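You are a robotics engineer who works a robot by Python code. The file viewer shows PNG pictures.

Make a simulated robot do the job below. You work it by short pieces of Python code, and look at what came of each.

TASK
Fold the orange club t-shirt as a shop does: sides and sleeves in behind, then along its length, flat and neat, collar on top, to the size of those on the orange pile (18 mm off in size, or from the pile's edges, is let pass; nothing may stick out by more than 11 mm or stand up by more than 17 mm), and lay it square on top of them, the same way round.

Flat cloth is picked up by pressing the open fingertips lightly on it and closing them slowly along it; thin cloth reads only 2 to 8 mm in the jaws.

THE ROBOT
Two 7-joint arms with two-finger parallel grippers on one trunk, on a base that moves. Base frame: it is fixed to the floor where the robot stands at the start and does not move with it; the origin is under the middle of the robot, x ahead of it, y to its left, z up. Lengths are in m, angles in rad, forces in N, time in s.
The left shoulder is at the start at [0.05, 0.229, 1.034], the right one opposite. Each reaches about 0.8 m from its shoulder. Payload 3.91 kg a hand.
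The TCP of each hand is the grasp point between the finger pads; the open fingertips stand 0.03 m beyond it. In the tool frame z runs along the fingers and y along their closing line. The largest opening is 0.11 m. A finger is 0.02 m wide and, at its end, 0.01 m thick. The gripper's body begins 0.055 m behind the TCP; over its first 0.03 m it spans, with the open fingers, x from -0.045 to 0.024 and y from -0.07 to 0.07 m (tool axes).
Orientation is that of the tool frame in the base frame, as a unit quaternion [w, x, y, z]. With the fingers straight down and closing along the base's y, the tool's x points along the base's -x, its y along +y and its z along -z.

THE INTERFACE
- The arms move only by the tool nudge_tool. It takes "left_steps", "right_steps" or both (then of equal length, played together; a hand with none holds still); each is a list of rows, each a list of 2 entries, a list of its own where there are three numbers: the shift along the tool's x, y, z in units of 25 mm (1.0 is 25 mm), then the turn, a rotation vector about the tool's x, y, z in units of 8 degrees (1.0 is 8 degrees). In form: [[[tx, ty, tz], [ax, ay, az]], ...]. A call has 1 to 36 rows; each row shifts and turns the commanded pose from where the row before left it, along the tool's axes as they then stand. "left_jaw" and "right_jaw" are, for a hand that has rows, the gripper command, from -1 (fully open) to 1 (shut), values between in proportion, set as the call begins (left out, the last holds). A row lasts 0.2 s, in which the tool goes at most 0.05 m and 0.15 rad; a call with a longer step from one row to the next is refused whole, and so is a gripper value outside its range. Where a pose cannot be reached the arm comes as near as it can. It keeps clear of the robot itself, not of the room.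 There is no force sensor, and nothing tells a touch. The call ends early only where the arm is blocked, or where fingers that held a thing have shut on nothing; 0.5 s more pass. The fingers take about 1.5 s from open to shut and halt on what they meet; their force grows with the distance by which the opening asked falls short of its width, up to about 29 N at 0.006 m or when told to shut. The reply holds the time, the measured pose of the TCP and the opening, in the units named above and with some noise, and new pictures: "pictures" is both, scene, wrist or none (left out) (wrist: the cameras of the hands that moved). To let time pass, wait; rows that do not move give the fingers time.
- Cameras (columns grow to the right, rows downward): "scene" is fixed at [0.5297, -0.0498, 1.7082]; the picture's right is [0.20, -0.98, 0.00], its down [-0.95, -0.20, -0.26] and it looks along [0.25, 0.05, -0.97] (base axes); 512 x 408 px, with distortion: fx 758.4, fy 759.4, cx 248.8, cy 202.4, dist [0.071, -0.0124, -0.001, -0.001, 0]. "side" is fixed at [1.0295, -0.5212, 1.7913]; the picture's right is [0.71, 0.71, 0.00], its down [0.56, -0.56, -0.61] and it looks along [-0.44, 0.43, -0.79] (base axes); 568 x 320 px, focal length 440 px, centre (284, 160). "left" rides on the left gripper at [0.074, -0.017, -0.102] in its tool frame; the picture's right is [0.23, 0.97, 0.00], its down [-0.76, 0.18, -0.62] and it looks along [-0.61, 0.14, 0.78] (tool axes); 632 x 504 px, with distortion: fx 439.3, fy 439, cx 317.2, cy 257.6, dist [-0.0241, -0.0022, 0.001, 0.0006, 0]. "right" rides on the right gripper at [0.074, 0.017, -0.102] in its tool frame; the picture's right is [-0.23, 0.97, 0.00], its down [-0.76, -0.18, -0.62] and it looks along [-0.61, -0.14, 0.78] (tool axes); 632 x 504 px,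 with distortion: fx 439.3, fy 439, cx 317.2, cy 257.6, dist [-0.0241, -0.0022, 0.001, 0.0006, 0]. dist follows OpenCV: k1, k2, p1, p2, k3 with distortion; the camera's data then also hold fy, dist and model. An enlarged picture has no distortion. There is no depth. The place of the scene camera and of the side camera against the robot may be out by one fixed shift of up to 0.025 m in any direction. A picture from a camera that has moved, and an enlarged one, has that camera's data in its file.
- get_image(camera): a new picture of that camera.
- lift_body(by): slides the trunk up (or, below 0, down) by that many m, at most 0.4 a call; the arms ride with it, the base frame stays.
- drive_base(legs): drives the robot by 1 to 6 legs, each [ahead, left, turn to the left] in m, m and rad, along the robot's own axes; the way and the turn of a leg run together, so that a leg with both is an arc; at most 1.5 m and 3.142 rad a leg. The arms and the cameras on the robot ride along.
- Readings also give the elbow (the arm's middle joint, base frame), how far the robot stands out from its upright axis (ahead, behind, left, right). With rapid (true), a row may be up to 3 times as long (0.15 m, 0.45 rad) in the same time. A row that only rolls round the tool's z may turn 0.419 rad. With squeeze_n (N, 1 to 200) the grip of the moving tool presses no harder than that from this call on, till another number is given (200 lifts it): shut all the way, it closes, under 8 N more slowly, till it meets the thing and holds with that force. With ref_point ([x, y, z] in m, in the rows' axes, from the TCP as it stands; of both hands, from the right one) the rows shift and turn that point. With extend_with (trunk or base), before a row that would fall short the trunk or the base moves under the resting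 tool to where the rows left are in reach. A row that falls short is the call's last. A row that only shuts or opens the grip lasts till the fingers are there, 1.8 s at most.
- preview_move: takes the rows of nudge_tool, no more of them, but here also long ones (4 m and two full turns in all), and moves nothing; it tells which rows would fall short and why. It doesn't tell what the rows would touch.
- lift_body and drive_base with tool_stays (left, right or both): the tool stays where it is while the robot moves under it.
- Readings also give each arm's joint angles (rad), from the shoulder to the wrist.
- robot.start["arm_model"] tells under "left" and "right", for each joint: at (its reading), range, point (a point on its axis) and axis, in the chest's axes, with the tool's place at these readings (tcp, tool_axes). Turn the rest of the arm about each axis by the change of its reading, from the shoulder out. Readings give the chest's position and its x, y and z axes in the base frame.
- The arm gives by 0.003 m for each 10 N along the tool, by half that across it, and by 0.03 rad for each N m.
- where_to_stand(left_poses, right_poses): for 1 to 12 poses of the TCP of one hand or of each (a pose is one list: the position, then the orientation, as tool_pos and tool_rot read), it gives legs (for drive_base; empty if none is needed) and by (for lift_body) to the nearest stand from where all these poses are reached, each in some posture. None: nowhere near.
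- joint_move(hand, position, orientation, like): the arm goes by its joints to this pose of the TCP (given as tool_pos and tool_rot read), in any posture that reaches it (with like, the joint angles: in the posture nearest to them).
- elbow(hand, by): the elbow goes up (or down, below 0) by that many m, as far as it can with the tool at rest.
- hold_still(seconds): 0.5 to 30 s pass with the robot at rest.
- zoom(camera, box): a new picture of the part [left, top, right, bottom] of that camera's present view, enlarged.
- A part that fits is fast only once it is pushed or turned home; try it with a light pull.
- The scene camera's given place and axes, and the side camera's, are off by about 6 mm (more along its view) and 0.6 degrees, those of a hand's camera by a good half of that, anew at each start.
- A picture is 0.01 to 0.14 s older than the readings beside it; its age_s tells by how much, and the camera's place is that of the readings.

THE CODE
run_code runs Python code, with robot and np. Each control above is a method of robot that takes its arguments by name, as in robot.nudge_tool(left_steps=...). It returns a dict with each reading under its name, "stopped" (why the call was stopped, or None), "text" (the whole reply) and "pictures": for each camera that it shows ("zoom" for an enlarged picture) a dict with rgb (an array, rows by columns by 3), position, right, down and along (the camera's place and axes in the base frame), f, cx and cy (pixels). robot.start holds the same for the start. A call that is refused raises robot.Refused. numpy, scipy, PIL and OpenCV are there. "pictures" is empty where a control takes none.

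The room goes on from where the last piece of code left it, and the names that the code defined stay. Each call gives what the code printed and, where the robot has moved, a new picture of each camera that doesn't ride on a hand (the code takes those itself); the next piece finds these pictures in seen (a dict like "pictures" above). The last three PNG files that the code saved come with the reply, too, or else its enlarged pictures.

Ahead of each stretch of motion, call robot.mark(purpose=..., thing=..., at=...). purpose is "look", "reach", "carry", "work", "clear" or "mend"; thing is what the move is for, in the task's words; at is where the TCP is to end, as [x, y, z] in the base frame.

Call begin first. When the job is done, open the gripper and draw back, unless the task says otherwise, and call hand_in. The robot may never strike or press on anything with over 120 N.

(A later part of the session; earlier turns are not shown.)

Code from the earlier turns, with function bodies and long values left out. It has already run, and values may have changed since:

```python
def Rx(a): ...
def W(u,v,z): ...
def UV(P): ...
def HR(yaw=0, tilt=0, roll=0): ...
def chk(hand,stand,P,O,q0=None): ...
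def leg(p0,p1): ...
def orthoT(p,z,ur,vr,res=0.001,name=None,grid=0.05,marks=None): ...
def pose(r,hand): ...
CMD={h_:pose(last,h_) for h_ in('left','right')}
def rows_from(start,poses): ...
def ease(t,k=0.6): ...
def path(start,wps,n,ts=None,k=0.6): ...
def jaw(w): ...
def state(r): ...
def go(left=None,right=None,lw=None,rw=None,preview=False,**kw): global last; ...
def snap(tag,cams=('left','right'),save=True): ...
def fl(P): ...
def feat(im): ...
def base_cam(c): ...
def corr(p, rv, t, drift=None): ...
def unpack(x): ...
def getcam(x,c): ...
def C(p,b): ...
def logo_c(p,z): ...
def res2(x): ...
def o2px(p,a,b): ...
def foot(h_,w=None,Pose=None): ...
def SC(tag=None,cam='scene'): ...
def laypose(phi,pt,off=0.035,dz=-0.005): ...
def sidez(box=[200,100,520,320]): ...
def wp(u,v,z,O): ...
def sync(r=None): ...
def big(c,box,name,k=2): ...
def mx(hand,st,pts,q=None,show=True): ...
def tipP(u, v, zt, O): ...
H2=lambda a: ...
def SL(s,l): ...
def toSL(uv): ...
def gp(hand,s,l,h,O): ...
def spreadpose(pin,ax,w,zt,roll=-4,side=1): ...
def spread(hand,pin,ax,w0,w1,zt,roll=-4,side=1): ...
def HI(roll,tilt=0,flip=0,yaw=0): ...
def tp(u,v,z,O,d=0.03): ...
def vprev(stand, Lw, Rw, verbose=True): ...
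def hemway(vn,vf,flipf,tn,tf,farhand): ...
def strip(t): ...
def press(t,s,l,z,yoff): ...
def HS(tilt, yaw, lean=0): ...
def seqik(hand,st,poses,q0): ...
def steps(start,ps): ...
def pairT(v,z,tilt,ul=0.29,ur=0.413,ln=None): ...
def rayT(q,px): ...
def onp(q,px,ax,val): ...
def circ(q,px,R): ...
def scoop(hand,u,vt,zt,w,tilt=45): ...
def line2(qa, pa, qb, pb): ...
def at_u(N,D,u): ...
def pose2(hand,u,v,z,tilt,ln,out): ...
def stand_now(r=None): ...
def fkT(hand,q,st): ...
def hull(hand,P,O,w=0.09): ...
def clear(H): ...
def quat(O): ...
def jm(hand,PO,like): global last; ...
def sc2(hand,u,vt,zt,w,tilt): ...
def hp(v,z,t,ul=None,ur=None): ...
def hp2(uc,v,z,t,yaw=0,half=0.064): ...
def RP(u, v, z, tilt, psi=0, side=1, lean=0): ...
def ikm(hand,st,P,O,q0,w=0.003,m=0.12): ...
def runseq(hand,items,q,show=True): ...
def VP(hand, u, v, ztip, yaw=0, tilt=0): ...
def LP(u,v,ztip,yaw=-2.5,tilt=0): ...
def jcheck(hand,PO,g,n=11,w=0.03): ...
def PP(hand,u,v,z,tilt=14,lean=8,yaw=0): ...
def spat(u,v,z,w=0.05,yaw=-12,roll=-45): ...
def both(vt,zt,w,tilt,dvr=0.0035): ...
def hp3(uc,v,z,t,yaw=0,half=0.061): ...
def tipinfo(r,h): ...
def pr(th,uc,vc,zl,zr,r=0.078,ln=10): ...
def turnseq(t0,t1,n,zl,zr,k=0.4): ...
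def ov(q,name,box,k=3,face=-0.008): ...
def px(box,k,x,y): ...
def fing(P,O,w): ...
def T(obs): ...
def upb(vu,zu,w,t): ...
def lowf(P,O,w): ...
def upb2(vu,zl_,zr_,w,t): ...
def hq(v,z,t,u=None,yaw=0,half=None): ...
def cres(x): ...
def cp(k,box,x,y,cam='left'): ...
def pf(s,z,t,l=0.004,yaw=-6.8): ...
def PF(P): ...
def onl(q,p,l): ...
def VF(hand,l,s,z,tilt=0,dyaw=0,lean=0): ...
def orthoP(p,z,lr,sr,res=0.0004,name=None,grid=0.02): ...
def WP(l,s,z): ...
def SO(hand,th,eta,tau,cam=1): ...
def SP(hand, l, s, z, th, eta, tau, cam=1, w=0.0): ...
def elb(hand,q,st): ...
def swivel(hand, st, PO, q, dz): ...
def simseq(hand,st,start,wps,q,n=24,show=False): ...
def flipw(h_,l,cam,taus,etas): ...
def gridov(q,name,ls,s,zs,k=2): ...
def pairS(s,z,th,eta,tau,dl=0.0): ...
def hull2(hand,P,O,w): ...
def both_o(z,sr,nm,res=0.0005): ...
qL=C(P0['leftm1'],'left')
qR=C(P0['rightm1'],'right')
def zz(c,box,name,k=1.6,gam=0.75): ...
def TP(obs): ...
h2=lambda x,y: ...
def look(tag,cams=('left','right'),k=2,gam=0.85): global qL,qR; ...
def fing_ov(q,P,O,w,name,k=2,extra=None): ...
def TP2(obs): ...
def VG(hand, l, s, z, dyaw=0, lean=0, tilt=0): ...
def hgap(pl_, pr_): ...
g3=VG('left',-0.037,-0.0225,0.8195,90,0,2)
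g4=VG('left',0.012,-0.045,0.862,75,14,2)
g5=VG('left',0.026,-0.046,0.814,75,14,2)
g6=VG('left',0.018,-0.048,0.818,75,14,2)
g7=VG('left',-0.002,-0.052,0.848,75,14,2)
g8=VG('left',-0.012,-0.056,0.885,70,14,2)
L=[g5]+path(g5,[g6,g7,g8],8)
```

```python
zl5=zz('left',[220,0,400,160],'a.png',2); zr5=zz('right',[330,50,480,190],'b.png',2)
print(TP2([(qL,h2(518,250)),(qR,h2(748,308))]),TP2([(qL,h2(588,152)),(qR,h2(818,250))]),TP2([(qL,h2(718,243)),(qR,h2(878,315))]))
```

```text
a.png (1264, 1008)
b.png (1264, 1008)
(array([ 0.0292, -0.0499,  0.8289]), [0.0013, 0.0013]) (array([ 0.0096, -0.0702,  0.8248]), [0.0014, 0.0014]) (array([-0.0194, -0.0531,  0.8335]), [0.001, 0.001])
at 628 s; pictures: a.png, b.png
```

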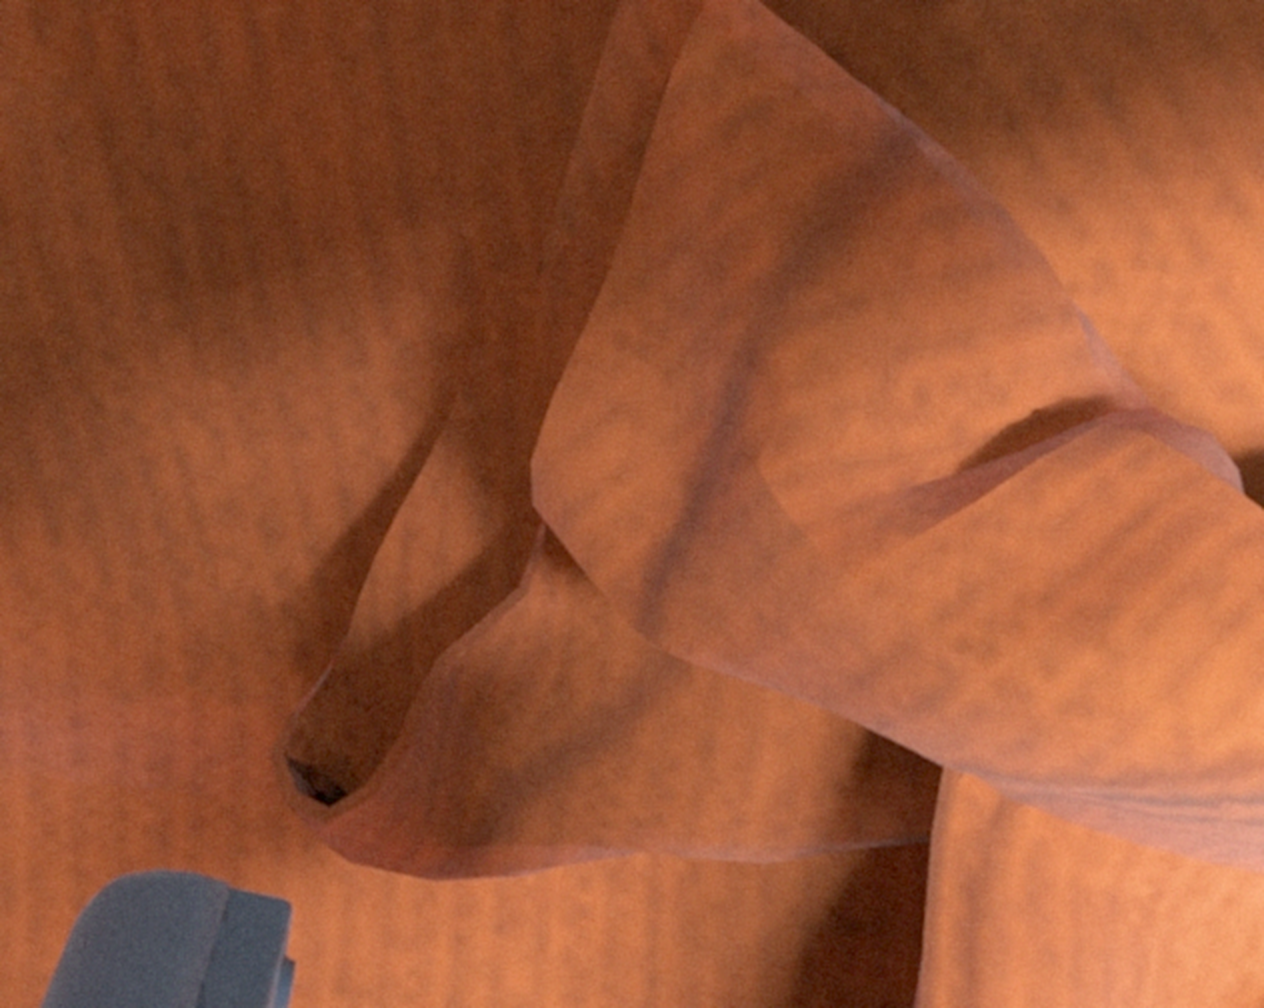

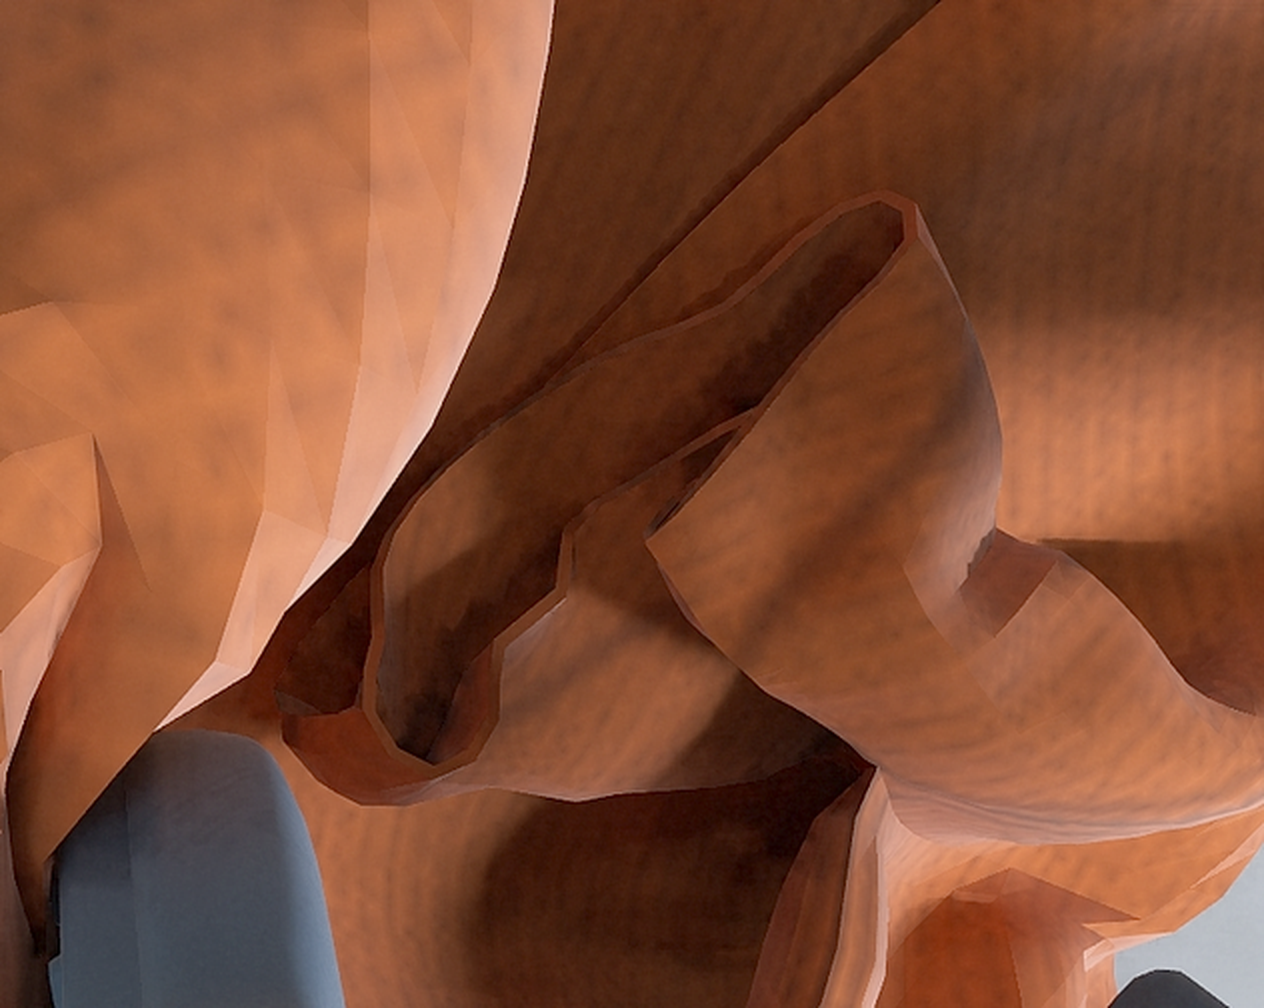

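```python
h1=VG('left',0.025,-0.052,0.845,52,14,0); RH2=VG('right',0.140,-0.095,0.910,-62,28,5)
robot.mark(purpose='mend',thing='left sleeve of the orange t-shirt',at=list(VG('left',0.025,-0.052,0.814,52,14,0)[0]))
L=path(CMD['left'],[VG('left',0.014,-0.053,0.868,58,14,1),h1],6); R=path(CMD['right'],[RH2],6)
print(steps(CMD['left'],L),steps(CMD['right'],R),min(hgap(p,q_) for p,q_ in zip(L,R)))
r=go(L,R)
look('m9',cams=())
h2_=VG('left',0.025,-0.052,0.814,52,14,0)
fing_ov(qL,*h2_,0.04,'a.png'); fing_ov(qR,*h2_,0.04,'b.png')
```

```text
(np.float64(0.0119), 0.073) (np.float64(0.0061), 0.023) 0.055
left uvz [0.6832 0.2429 0.8734] err mm [ 0.2 -0.  -0.7] rot 0.2 w 0.0406 q [ 1.14  0.25 -1.33  1.55  1.22 -1.44  0.61]
right uvz [0.8118 0.1777 0.9377] err mm [ 0.3 -0.7  1.3] rot 0.2 w 0.0048 q [ 1.02  1.03 -1.09  2.02  1.59 -1.27  0.32]
t 629.3 stopped None chest [ 0.5614 -0.1911  1.1583]
["left joints allow a turn about the tool's z of: [3.665, -2.967]", "right joints allow a turn about the tool's z of: [2.618, -3.316]"]
at 630 s; pictures: scene, side, a.png, b.png
```

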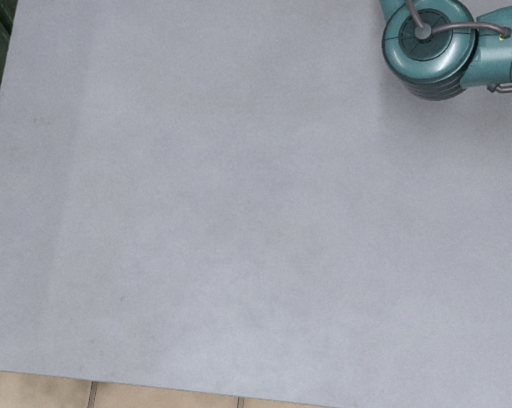

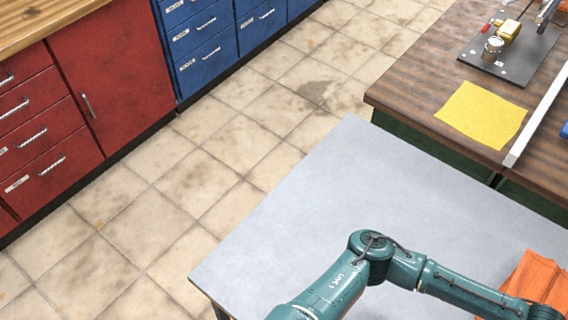

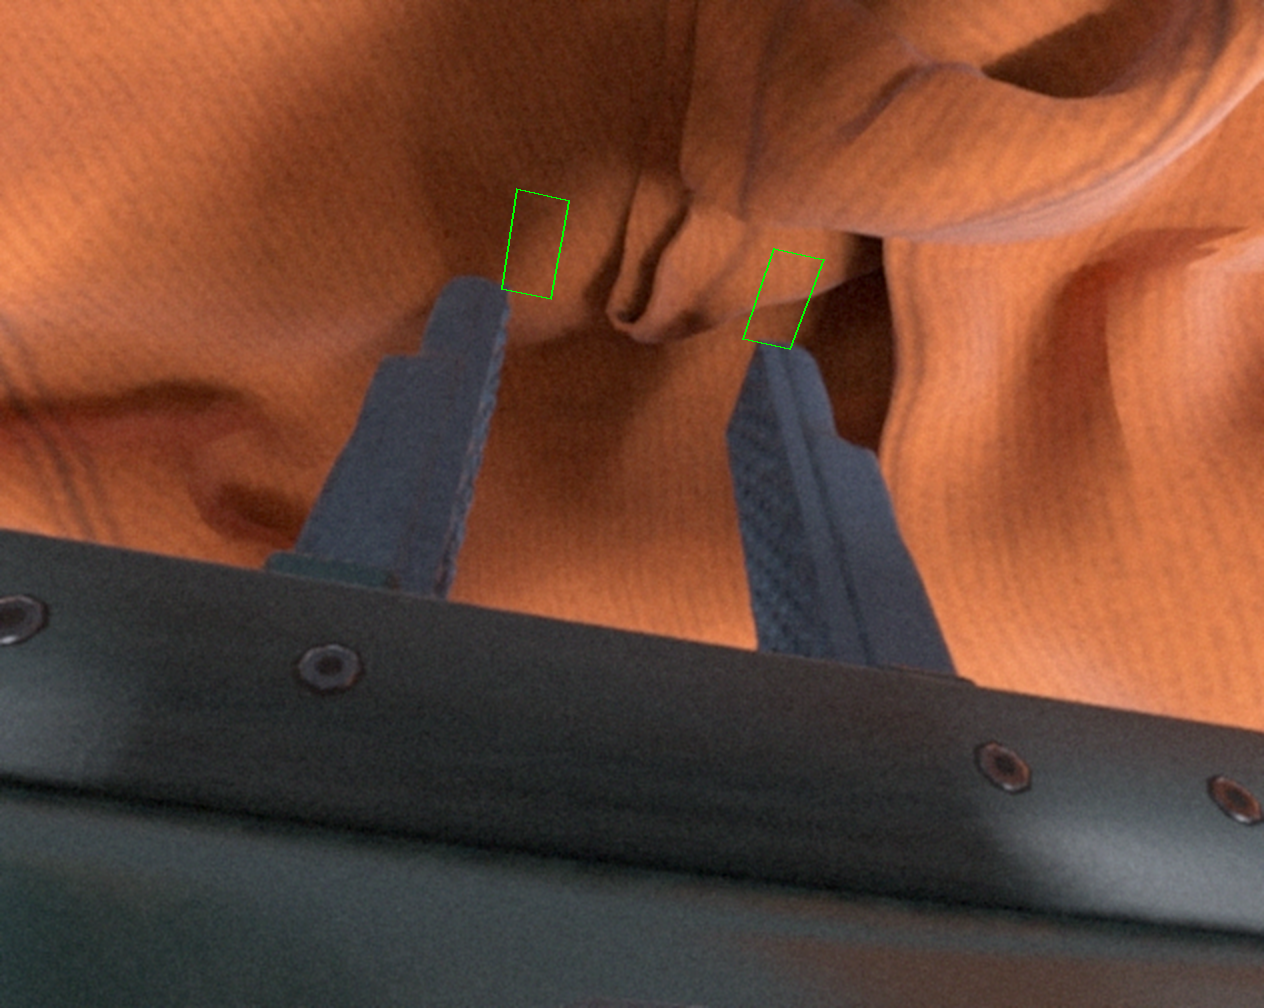

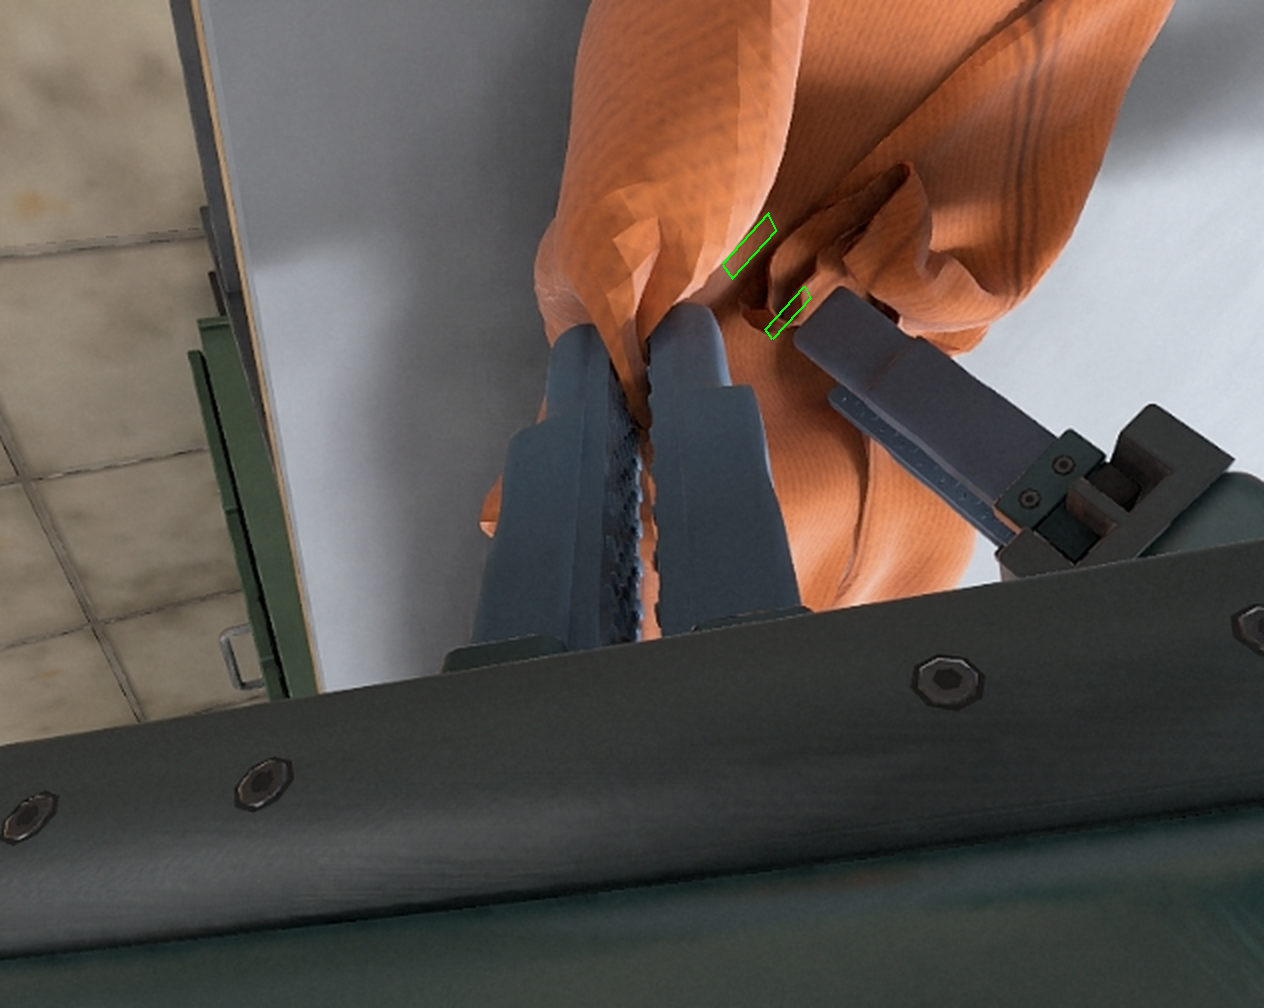

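```python
print(TP2([(qL,h2(625,322)),(qR,h2(785,320))]))
h2_=VG('left',0.029,-0.049,0.8145,52,12,0)
L=path(CMD['left'],[h2_],4); r=go(L,None)
r=go([h2_],None,lw=0.0)
h3=VG('left',0.056,-0.108,0.848,35,26,0)
robot.mark(purpose='mend',thing='left sleeve of the orange t-shirt',at=list(h3[0]))
L=path(h2_,[VG('left',0.042,-0.060,0.842,48,16,0),VG('left',0.052,-0.085,0.856,42,22,0),h3],8)
print(steps(CMD['left'],L),min(hgap(p,CMD['right']) for p in L))
if r['left_width']>0.0012:
    r=go(L,None)
look('n0')
```

```text
(array([ 0.0291, -0.0507,  0.8307]), [0.0016, 0.0016])
left uvz [0.6885 0.2445 0.8435] err mm [ 0.1 -0.7 -0.3] rot 0.4 w 0.0406 q [ 1.11  0.22 -1.38  1.48  1.18 -1.4   0.6 ]
right uvz [0.8112 0.1777 0.9378] err mm [-0.2 -0.8  1.4] rot 0.2 w 0.0048 q [ 1.02  1.03 -1.09  2.02  1.59 -1.27  0.32]
t 630.8 stopped None chest [ 0.5611 -0.1913  1.1593]
["left joints allow a turn about the tool's z of: [3.665, -2.967]"]
left uvz [0.6885 0.2445 0.8435] err mm [ 0.1 -0.7 -0.3] rot 0.4 w 0.0021 q [ 1.11  0.22 -1.38  1.48  1.18 -1.4   0.59]
right uvz [0.8114 0.1778 0.9378] err mm [-0.1 -0.7  1.4] rot 0.2 w 0.0048 q [ 1.02  1.03 -1.09  2.02  1.59 -1.27  0.32]
t 631.7 stopped None chest [ 0.5611 -0.1912  1.1593]
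["left joints allow a turn about the tool's z of: [3.665, -2.967]"]
(np.float64(0.0139), 0.068) 0.032
left uvz [0.6993 0.1837 0.8748] err mm [-0.6 -0.2 -0.2] rot 0.5 w 0.0021 q [ 1.04  0.33 -1.34  1.79  1.16 -1.26  0.45]
right uvz [0.8112 0.1777 0.9379] err mm [-0.2 -0.8  1.5] rot 0.2 w 0.0048 q [ 1.02  1.03 -1.09  2.02  1.59 -1.27  0.32]
t 633.6 stopped None chest [ 0.5609 -0.1913  1.1593]
["left joints allow a turn about the tool's z of: [3.491, -2.967]"]
at 634 s; pictures: scene, side, left.png, right.png
```

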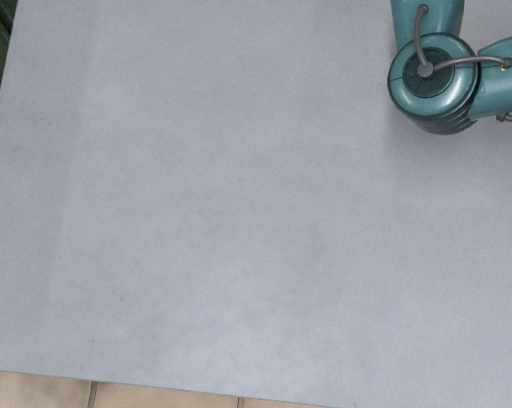

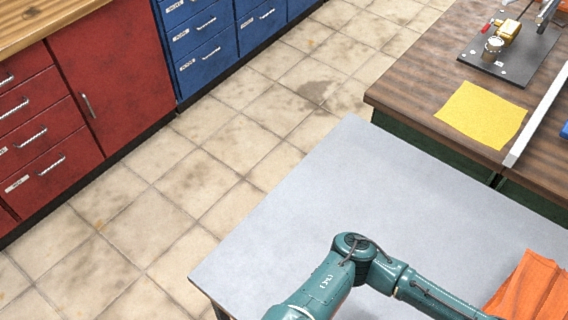

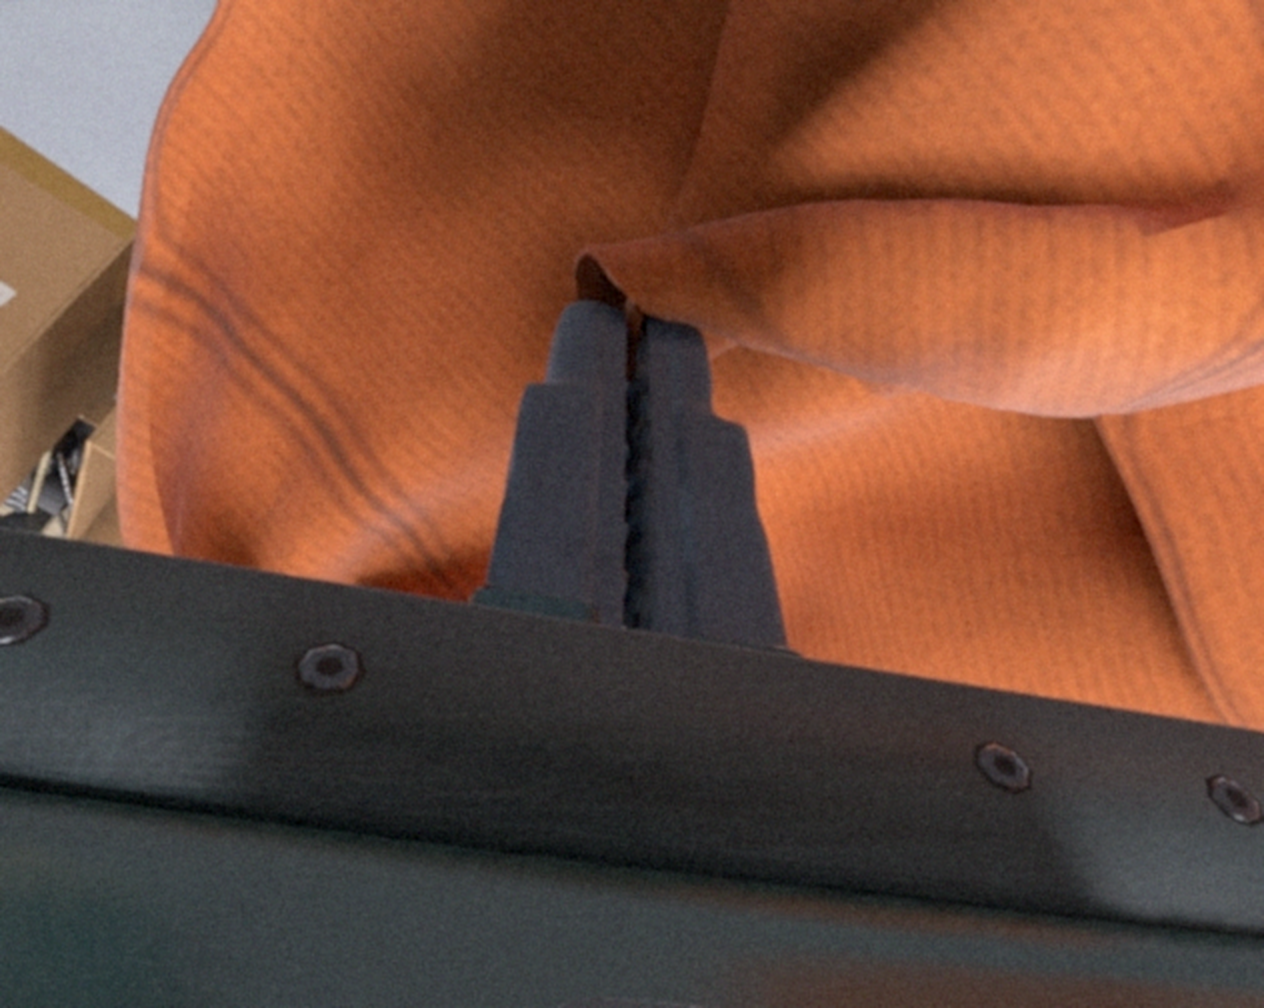

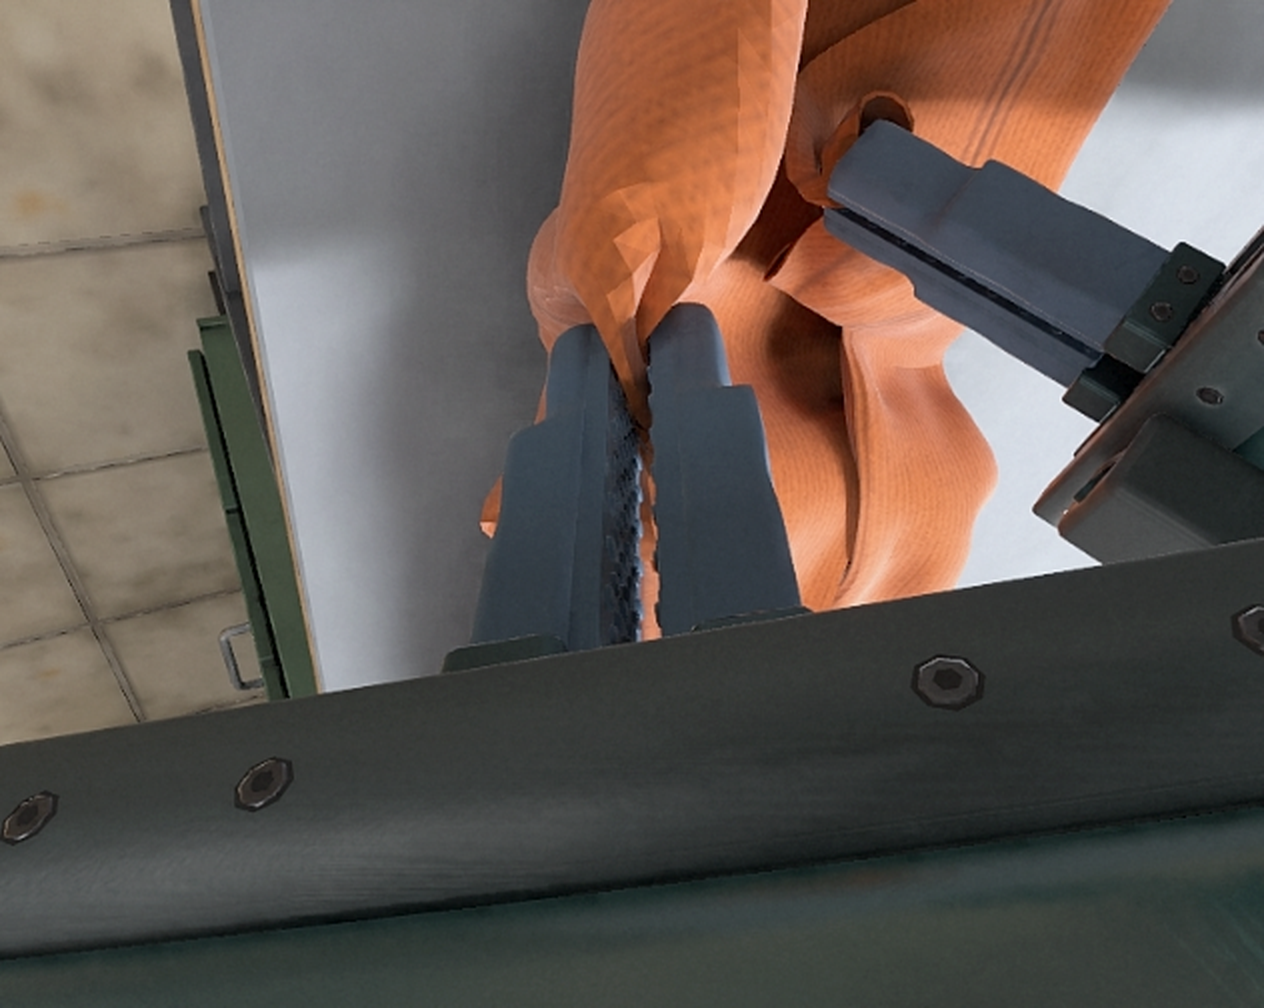

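```python
for px in[(1170,2),(1120,90),(1060,190),(962,325),(945,362),(995,470),(960,580)]:
    print(px,[PF(onp(qR,h2(*px),2,z)).round(3).tolist() for z in((0.812,0.825) if px[1]<400 else (0.865,0.875))])
for px in[(1040,10),(975,160),(915,2),(805,65),(787,160),(767,280),(842,328)]:
    print('f',px,[PF(onp(qR,h2(*px),2,z)).round(3).tolist() for z in(0.808,0.82)])
for px in[(728,2),(680,205)]: print('top edge',PF(onp(qL,h2(*px),2,0.808)).round(3))
a=zz('right',[370,0,600,200],'a.png',2)
```

```text
(1170, 2) [[-0.091, -0.159, 0.812], [-0.071, -0.16, 0.825]]
(1120, 90) [[-0.094, -0.131, 0.812], [-0.074, -0.134, 0.825]]
(1060, 190) [[-0.096, -0.093, 0.812], [-0.076, -0.099, 0.825]]
(962, 325) [[-0.089, -0.033, 0.812], [-0.069, -0.042, 0.825]]
(945, 362) [[-0.093, -0.013, 0.812], [-0.073, -0.024, 0.825]]
(995, 470) [[-0.084, 0.0, 0.865], [-0.063, -0.012, 0.875]]
(960, 580) [[-0.126, 0.078, 0.865], [-0.102, 0.061, 0.875]]
f (1040, 10) [[-0.038, -0.146, 0.808], [-0.023, -0.148, 0.82]]
f (975, 160) [[-0.047, -0.098, 0.808], [-0.031, -0.103, 0.82]]
f (915, 2) [[0.013, -0.14, 0.808], [0.025, -0.142, 0.82]]
f (805, 65) [[0.042, -0.118, 0.808], [0.052, -0.121, 0.82]]
f (787, 160) [[0.034, -0.091, 0.808], [0.045, -0.096, 0.82]]
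f (767, 280) [[0.021, -0.049, 0.808], [0.033, -0.057, 0.82]]
f (842, 328) [[-0.026, -0.029, 0.808], [-0.012, -0.038, 0.82]]
top edge [ 0.024 -0.135  0.808]
top edge [ 0.056 -0.112  0.808]
a.png (1264, 1008)
at 634 s; pictures: a.png
```

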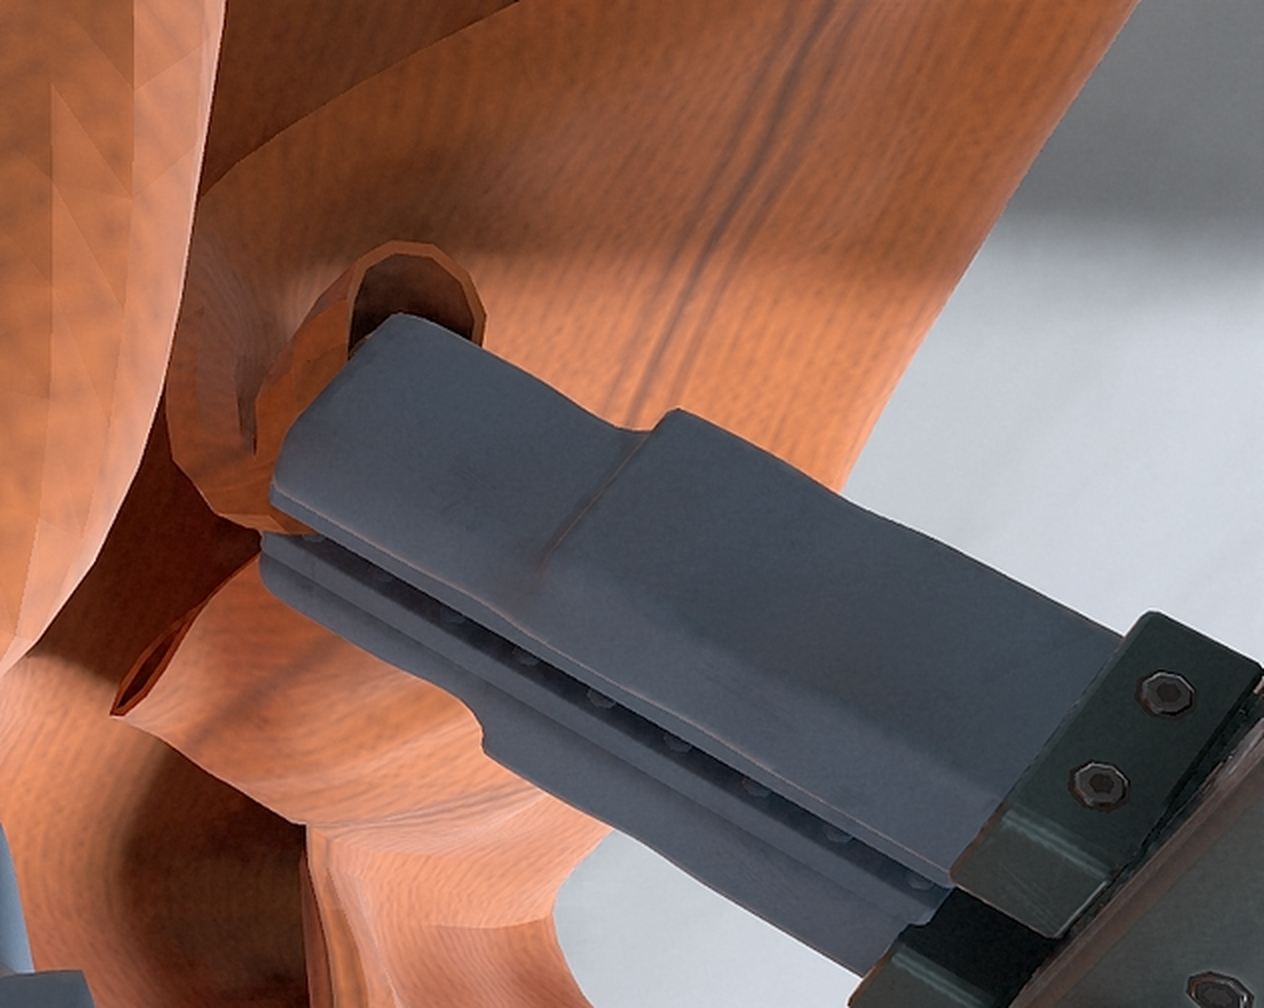

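```python
h4=VG('left',0.068,-0.106,0.814,35,32,0)
robot.mark(purpose='mend',thing='left sleeve of the orange t-shirt',at=list(h4[0]))
L=path(CMD['left'],[VG('left',0.064,-0.107,0.83,35,30,0),h4],4); print(steps(CMD['left'],L),min(hgap(p,CMD['right']) for p in L))
r=go(L,None)
LH=VF('left',-0.125,-0.085,0.95,5,0,10)
robot.mark(purpose='clear',thing='left sleeve of the orange t-shirt',at=list(LH[0]))
L=[h4]+path(h4,[VG('left',0.062,-0.106,0.845,35,32,0),VG('left',0.025,-0.10,0.895,28,28,0),LH],13)
print(steps(CMD['left'],L),min(hgap(p,CMD['right']) for p in L))
r=go(L,None,lw=0.03)
look('n1')
```

```text
(np.float64(0.012), 0.037) 0.043
left uvz [0.7094 0.1842 0.8389] err mm [ 0.1 -0.4 -0.5] rot 0.4 w 0.0021 q [ 0.96  0.35 -1.36  1.73  1.13 -1.09  0.37]
right uvz [0.8114 0.1778 0.9379] err mm [-0.1 -0.7  1.5] rot 0.2 w 0.0048 q [ 1.02  1.03 -1.09  2.02  1.59 -1.27  0.32]
t 635.0 stopped None chest [ 0.5612 -0.1916  1.1586]
["left joints allow a turn about the tool's z of: [3.491, -3.142]"]
(np.float64(0.0234), 0.091) 0.043
left uvz [0.5312 0.2286 0.9787] err mm [-0.4 -0.5 -0.7] rot 0.3 w 0.0302 q [ 1.32  0.74 -1.27  2.06  1.43 -1.58 -0.24]
right uvz [0.8115 0.1778 0.9378] err mm [ 0.  -0.7  1.4] rot 0.2 w 0.0048 q [ 1.02  1.03 -1.09  2.02  1.59 -1.26  0.32]
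t 639.1 stopped None chest [ 0.5614 -0.1914  1.1606]
["left joints allow a turn about the tool's z of: [2.793, -3.316]"]
at 639 s; pictures: scene, side, left.png, right.png
```

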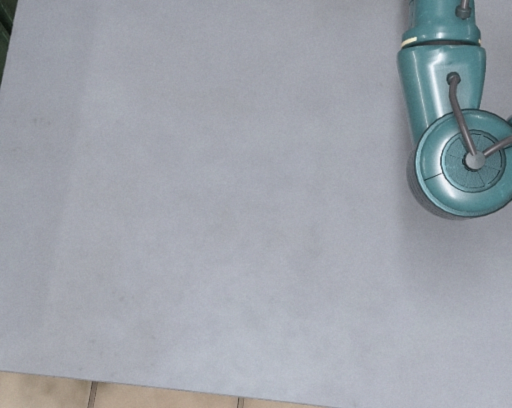

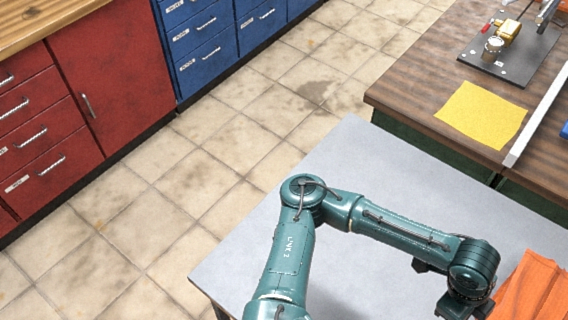

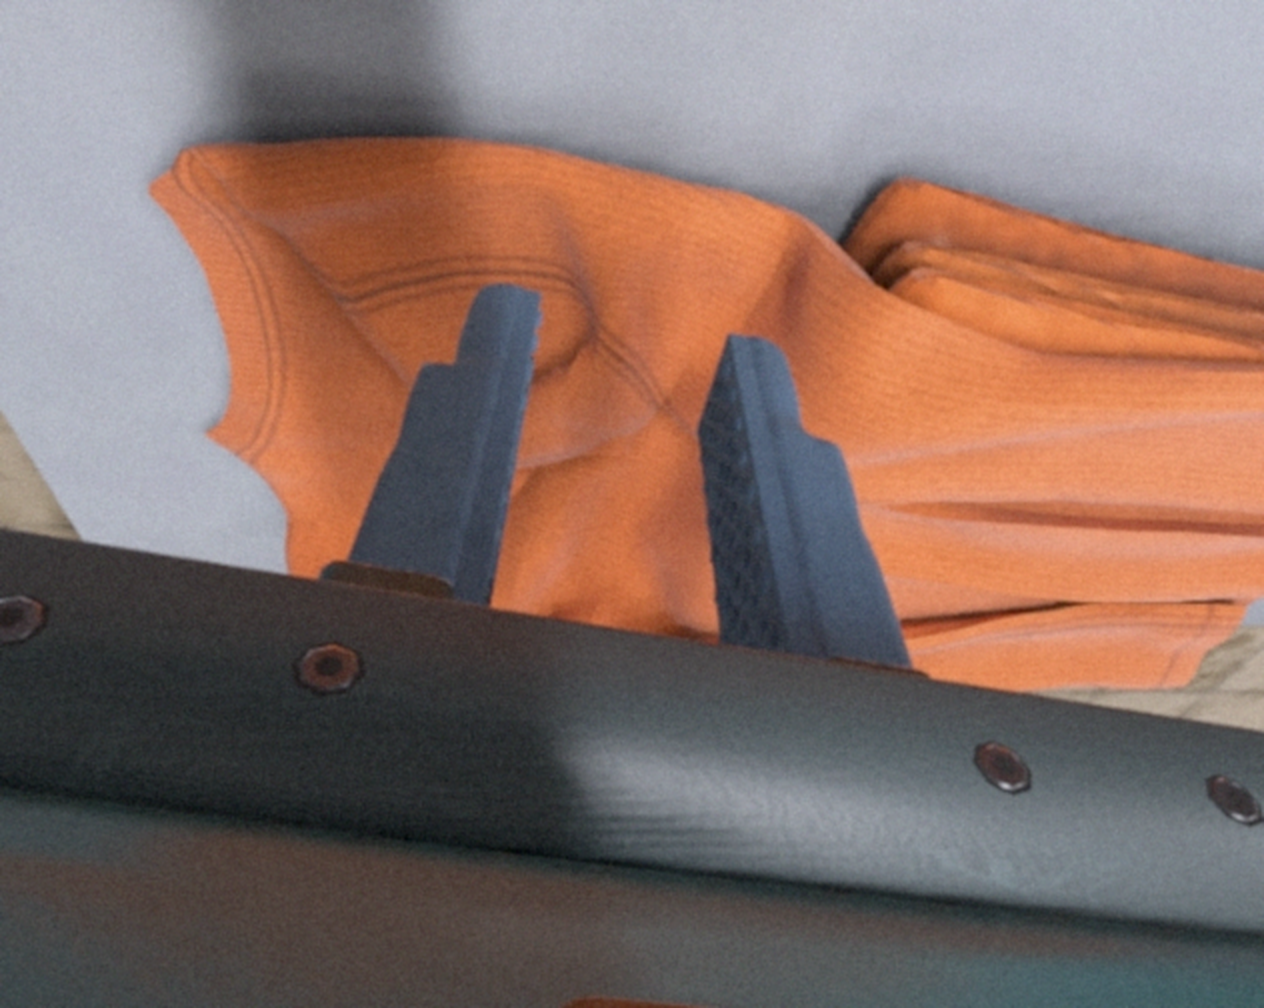

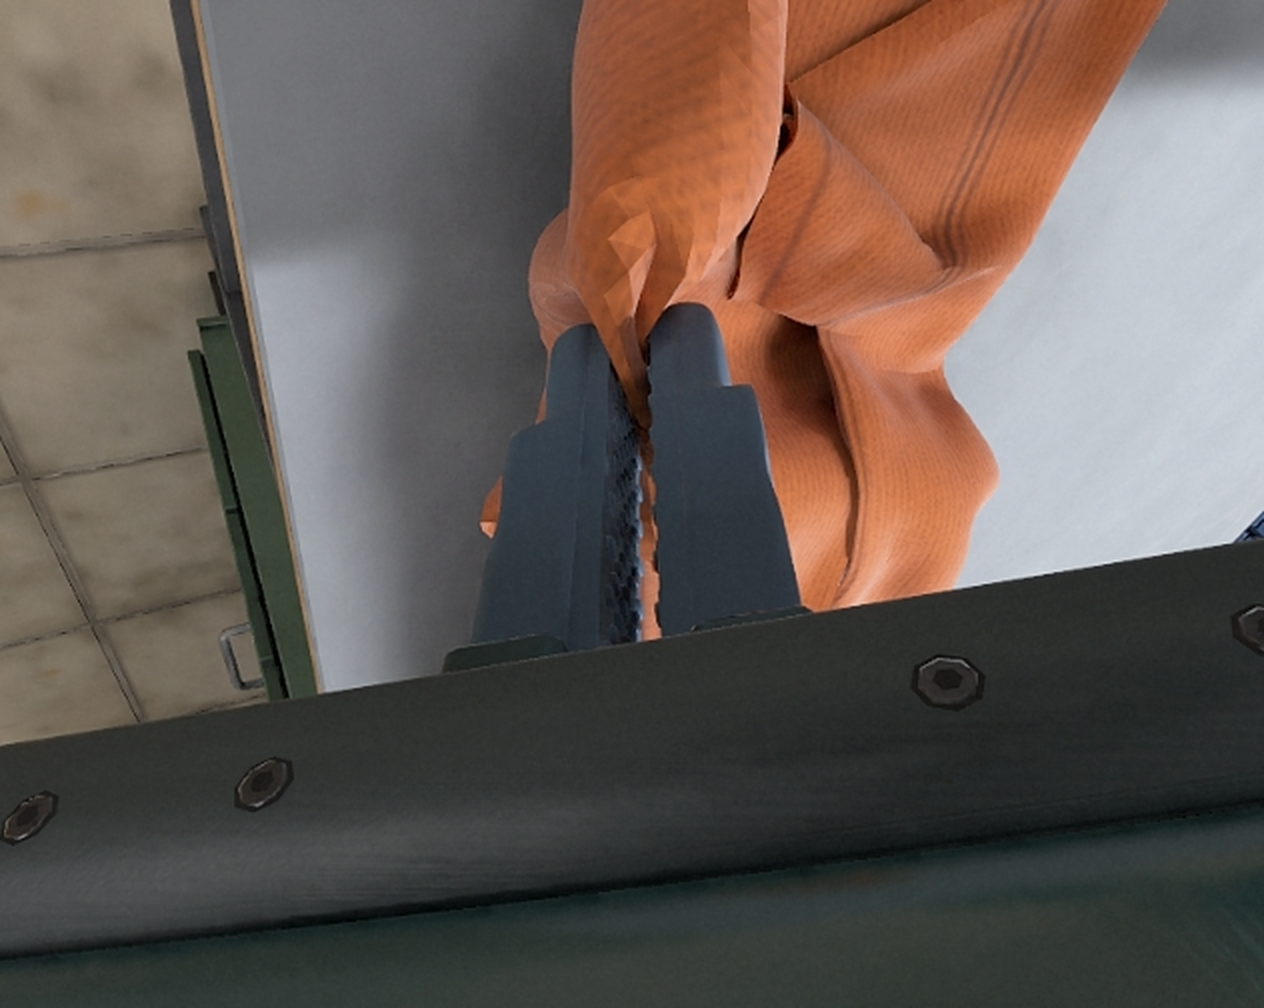

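```python
orthoP(qL,0.808,(-0.16,0.14),(-0.24,0.04),0.0003,'a.png')
for nm,a,b in [('seam kink',(595,335),(950,268)),('P',(665,405),(822,326))]:
    print(nm,TP2([(qL,h2(*a)),(qR,h2(*b))]))
for px in[(790,85),(800,112),(730,295)]: print(px,[PF(onp(qR,h2(*px),2,z)).round(3).tolist() for z in(0.81,0.82,0.83)])
for px in[(150,188),(207,433),(190,149),(350,303)]: print(px,PF(onp(qL,h2(*px),2,0.804)).round(4))
```

```text
seam kink (array([-0.037 , -0.0702,  0.829 ]), [0.0013, 0.0013])
P (array([-0.0026, -0.0377,  0.8191]), [0.0003, 0.0003])
(790, 85) [[0.046, -0.113, 0.81], [0.054, -0.116, 0.82], [0.063, -0.119, 0.83]]
(800, 112) [[0.038, -0.106, 0.81], [0.047, -0.109, 0.82], [0.056, -0.113, 0.83]]
(730, 295) [[0.036, -0.044, 0.81], [0.045, -0.051, 0.82], [0.054, -0.057, 0.83]]
(150, 188) [-0.0496 -0.2167  0.804 ]
(207, 433) [ 0.0594 -0.2132  0.804 ]
(190, 149) [-0.0654 -0.2026  0.804 ]
(350, 303) [-0.0163 -0.1556  0.804 ]
at 639 s; pictures: a.png
```

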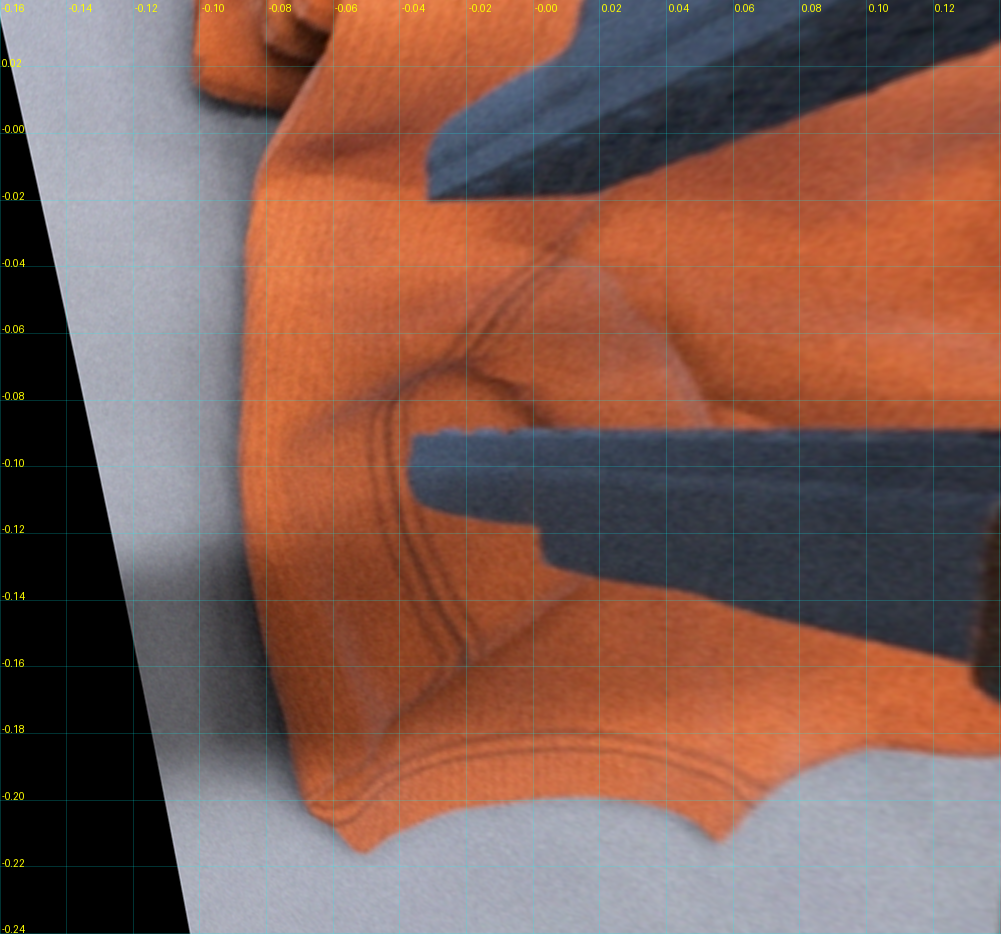

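```python
robot.mark(purpose='look',thing='left sleeve of the orange t-shirt',at=list(CMD['left'][0]))
r=go([CMD['left']],None,lw=0.11)
look('n2',cams=())
zl6=zz('left',[130,100,370,310],'a.png',2); zr6=zz('right',[340,0,540,190],'b.png',2)
```

```text
left uvz [0.5312 0.2287 0.9788] err mm [-0.4 -0.4 -0.6] rot 0.3 w 0.1097 q [ 1.32  0.74 -1.27  2.06  1.43 -1.58 -0.24]
right uvz [0.8114 0.1778 0.9378] err mm [-0.1 -0.7  1.4] rot 0.2 w 0.0048 q [ 1.02  1.03 -1.09  2.02  1.59 -1.26  0.32]
t 640.5 stopped None chest [ 0.5614 -0.1914  1.1606]
["left joints allow a turn about the tool's z of: [2.793, -3.316]"]
a.png (1264, 1008)
b.png (1264, 1008)
at 641 s; pictures: scene, side, a.png, b.png
```

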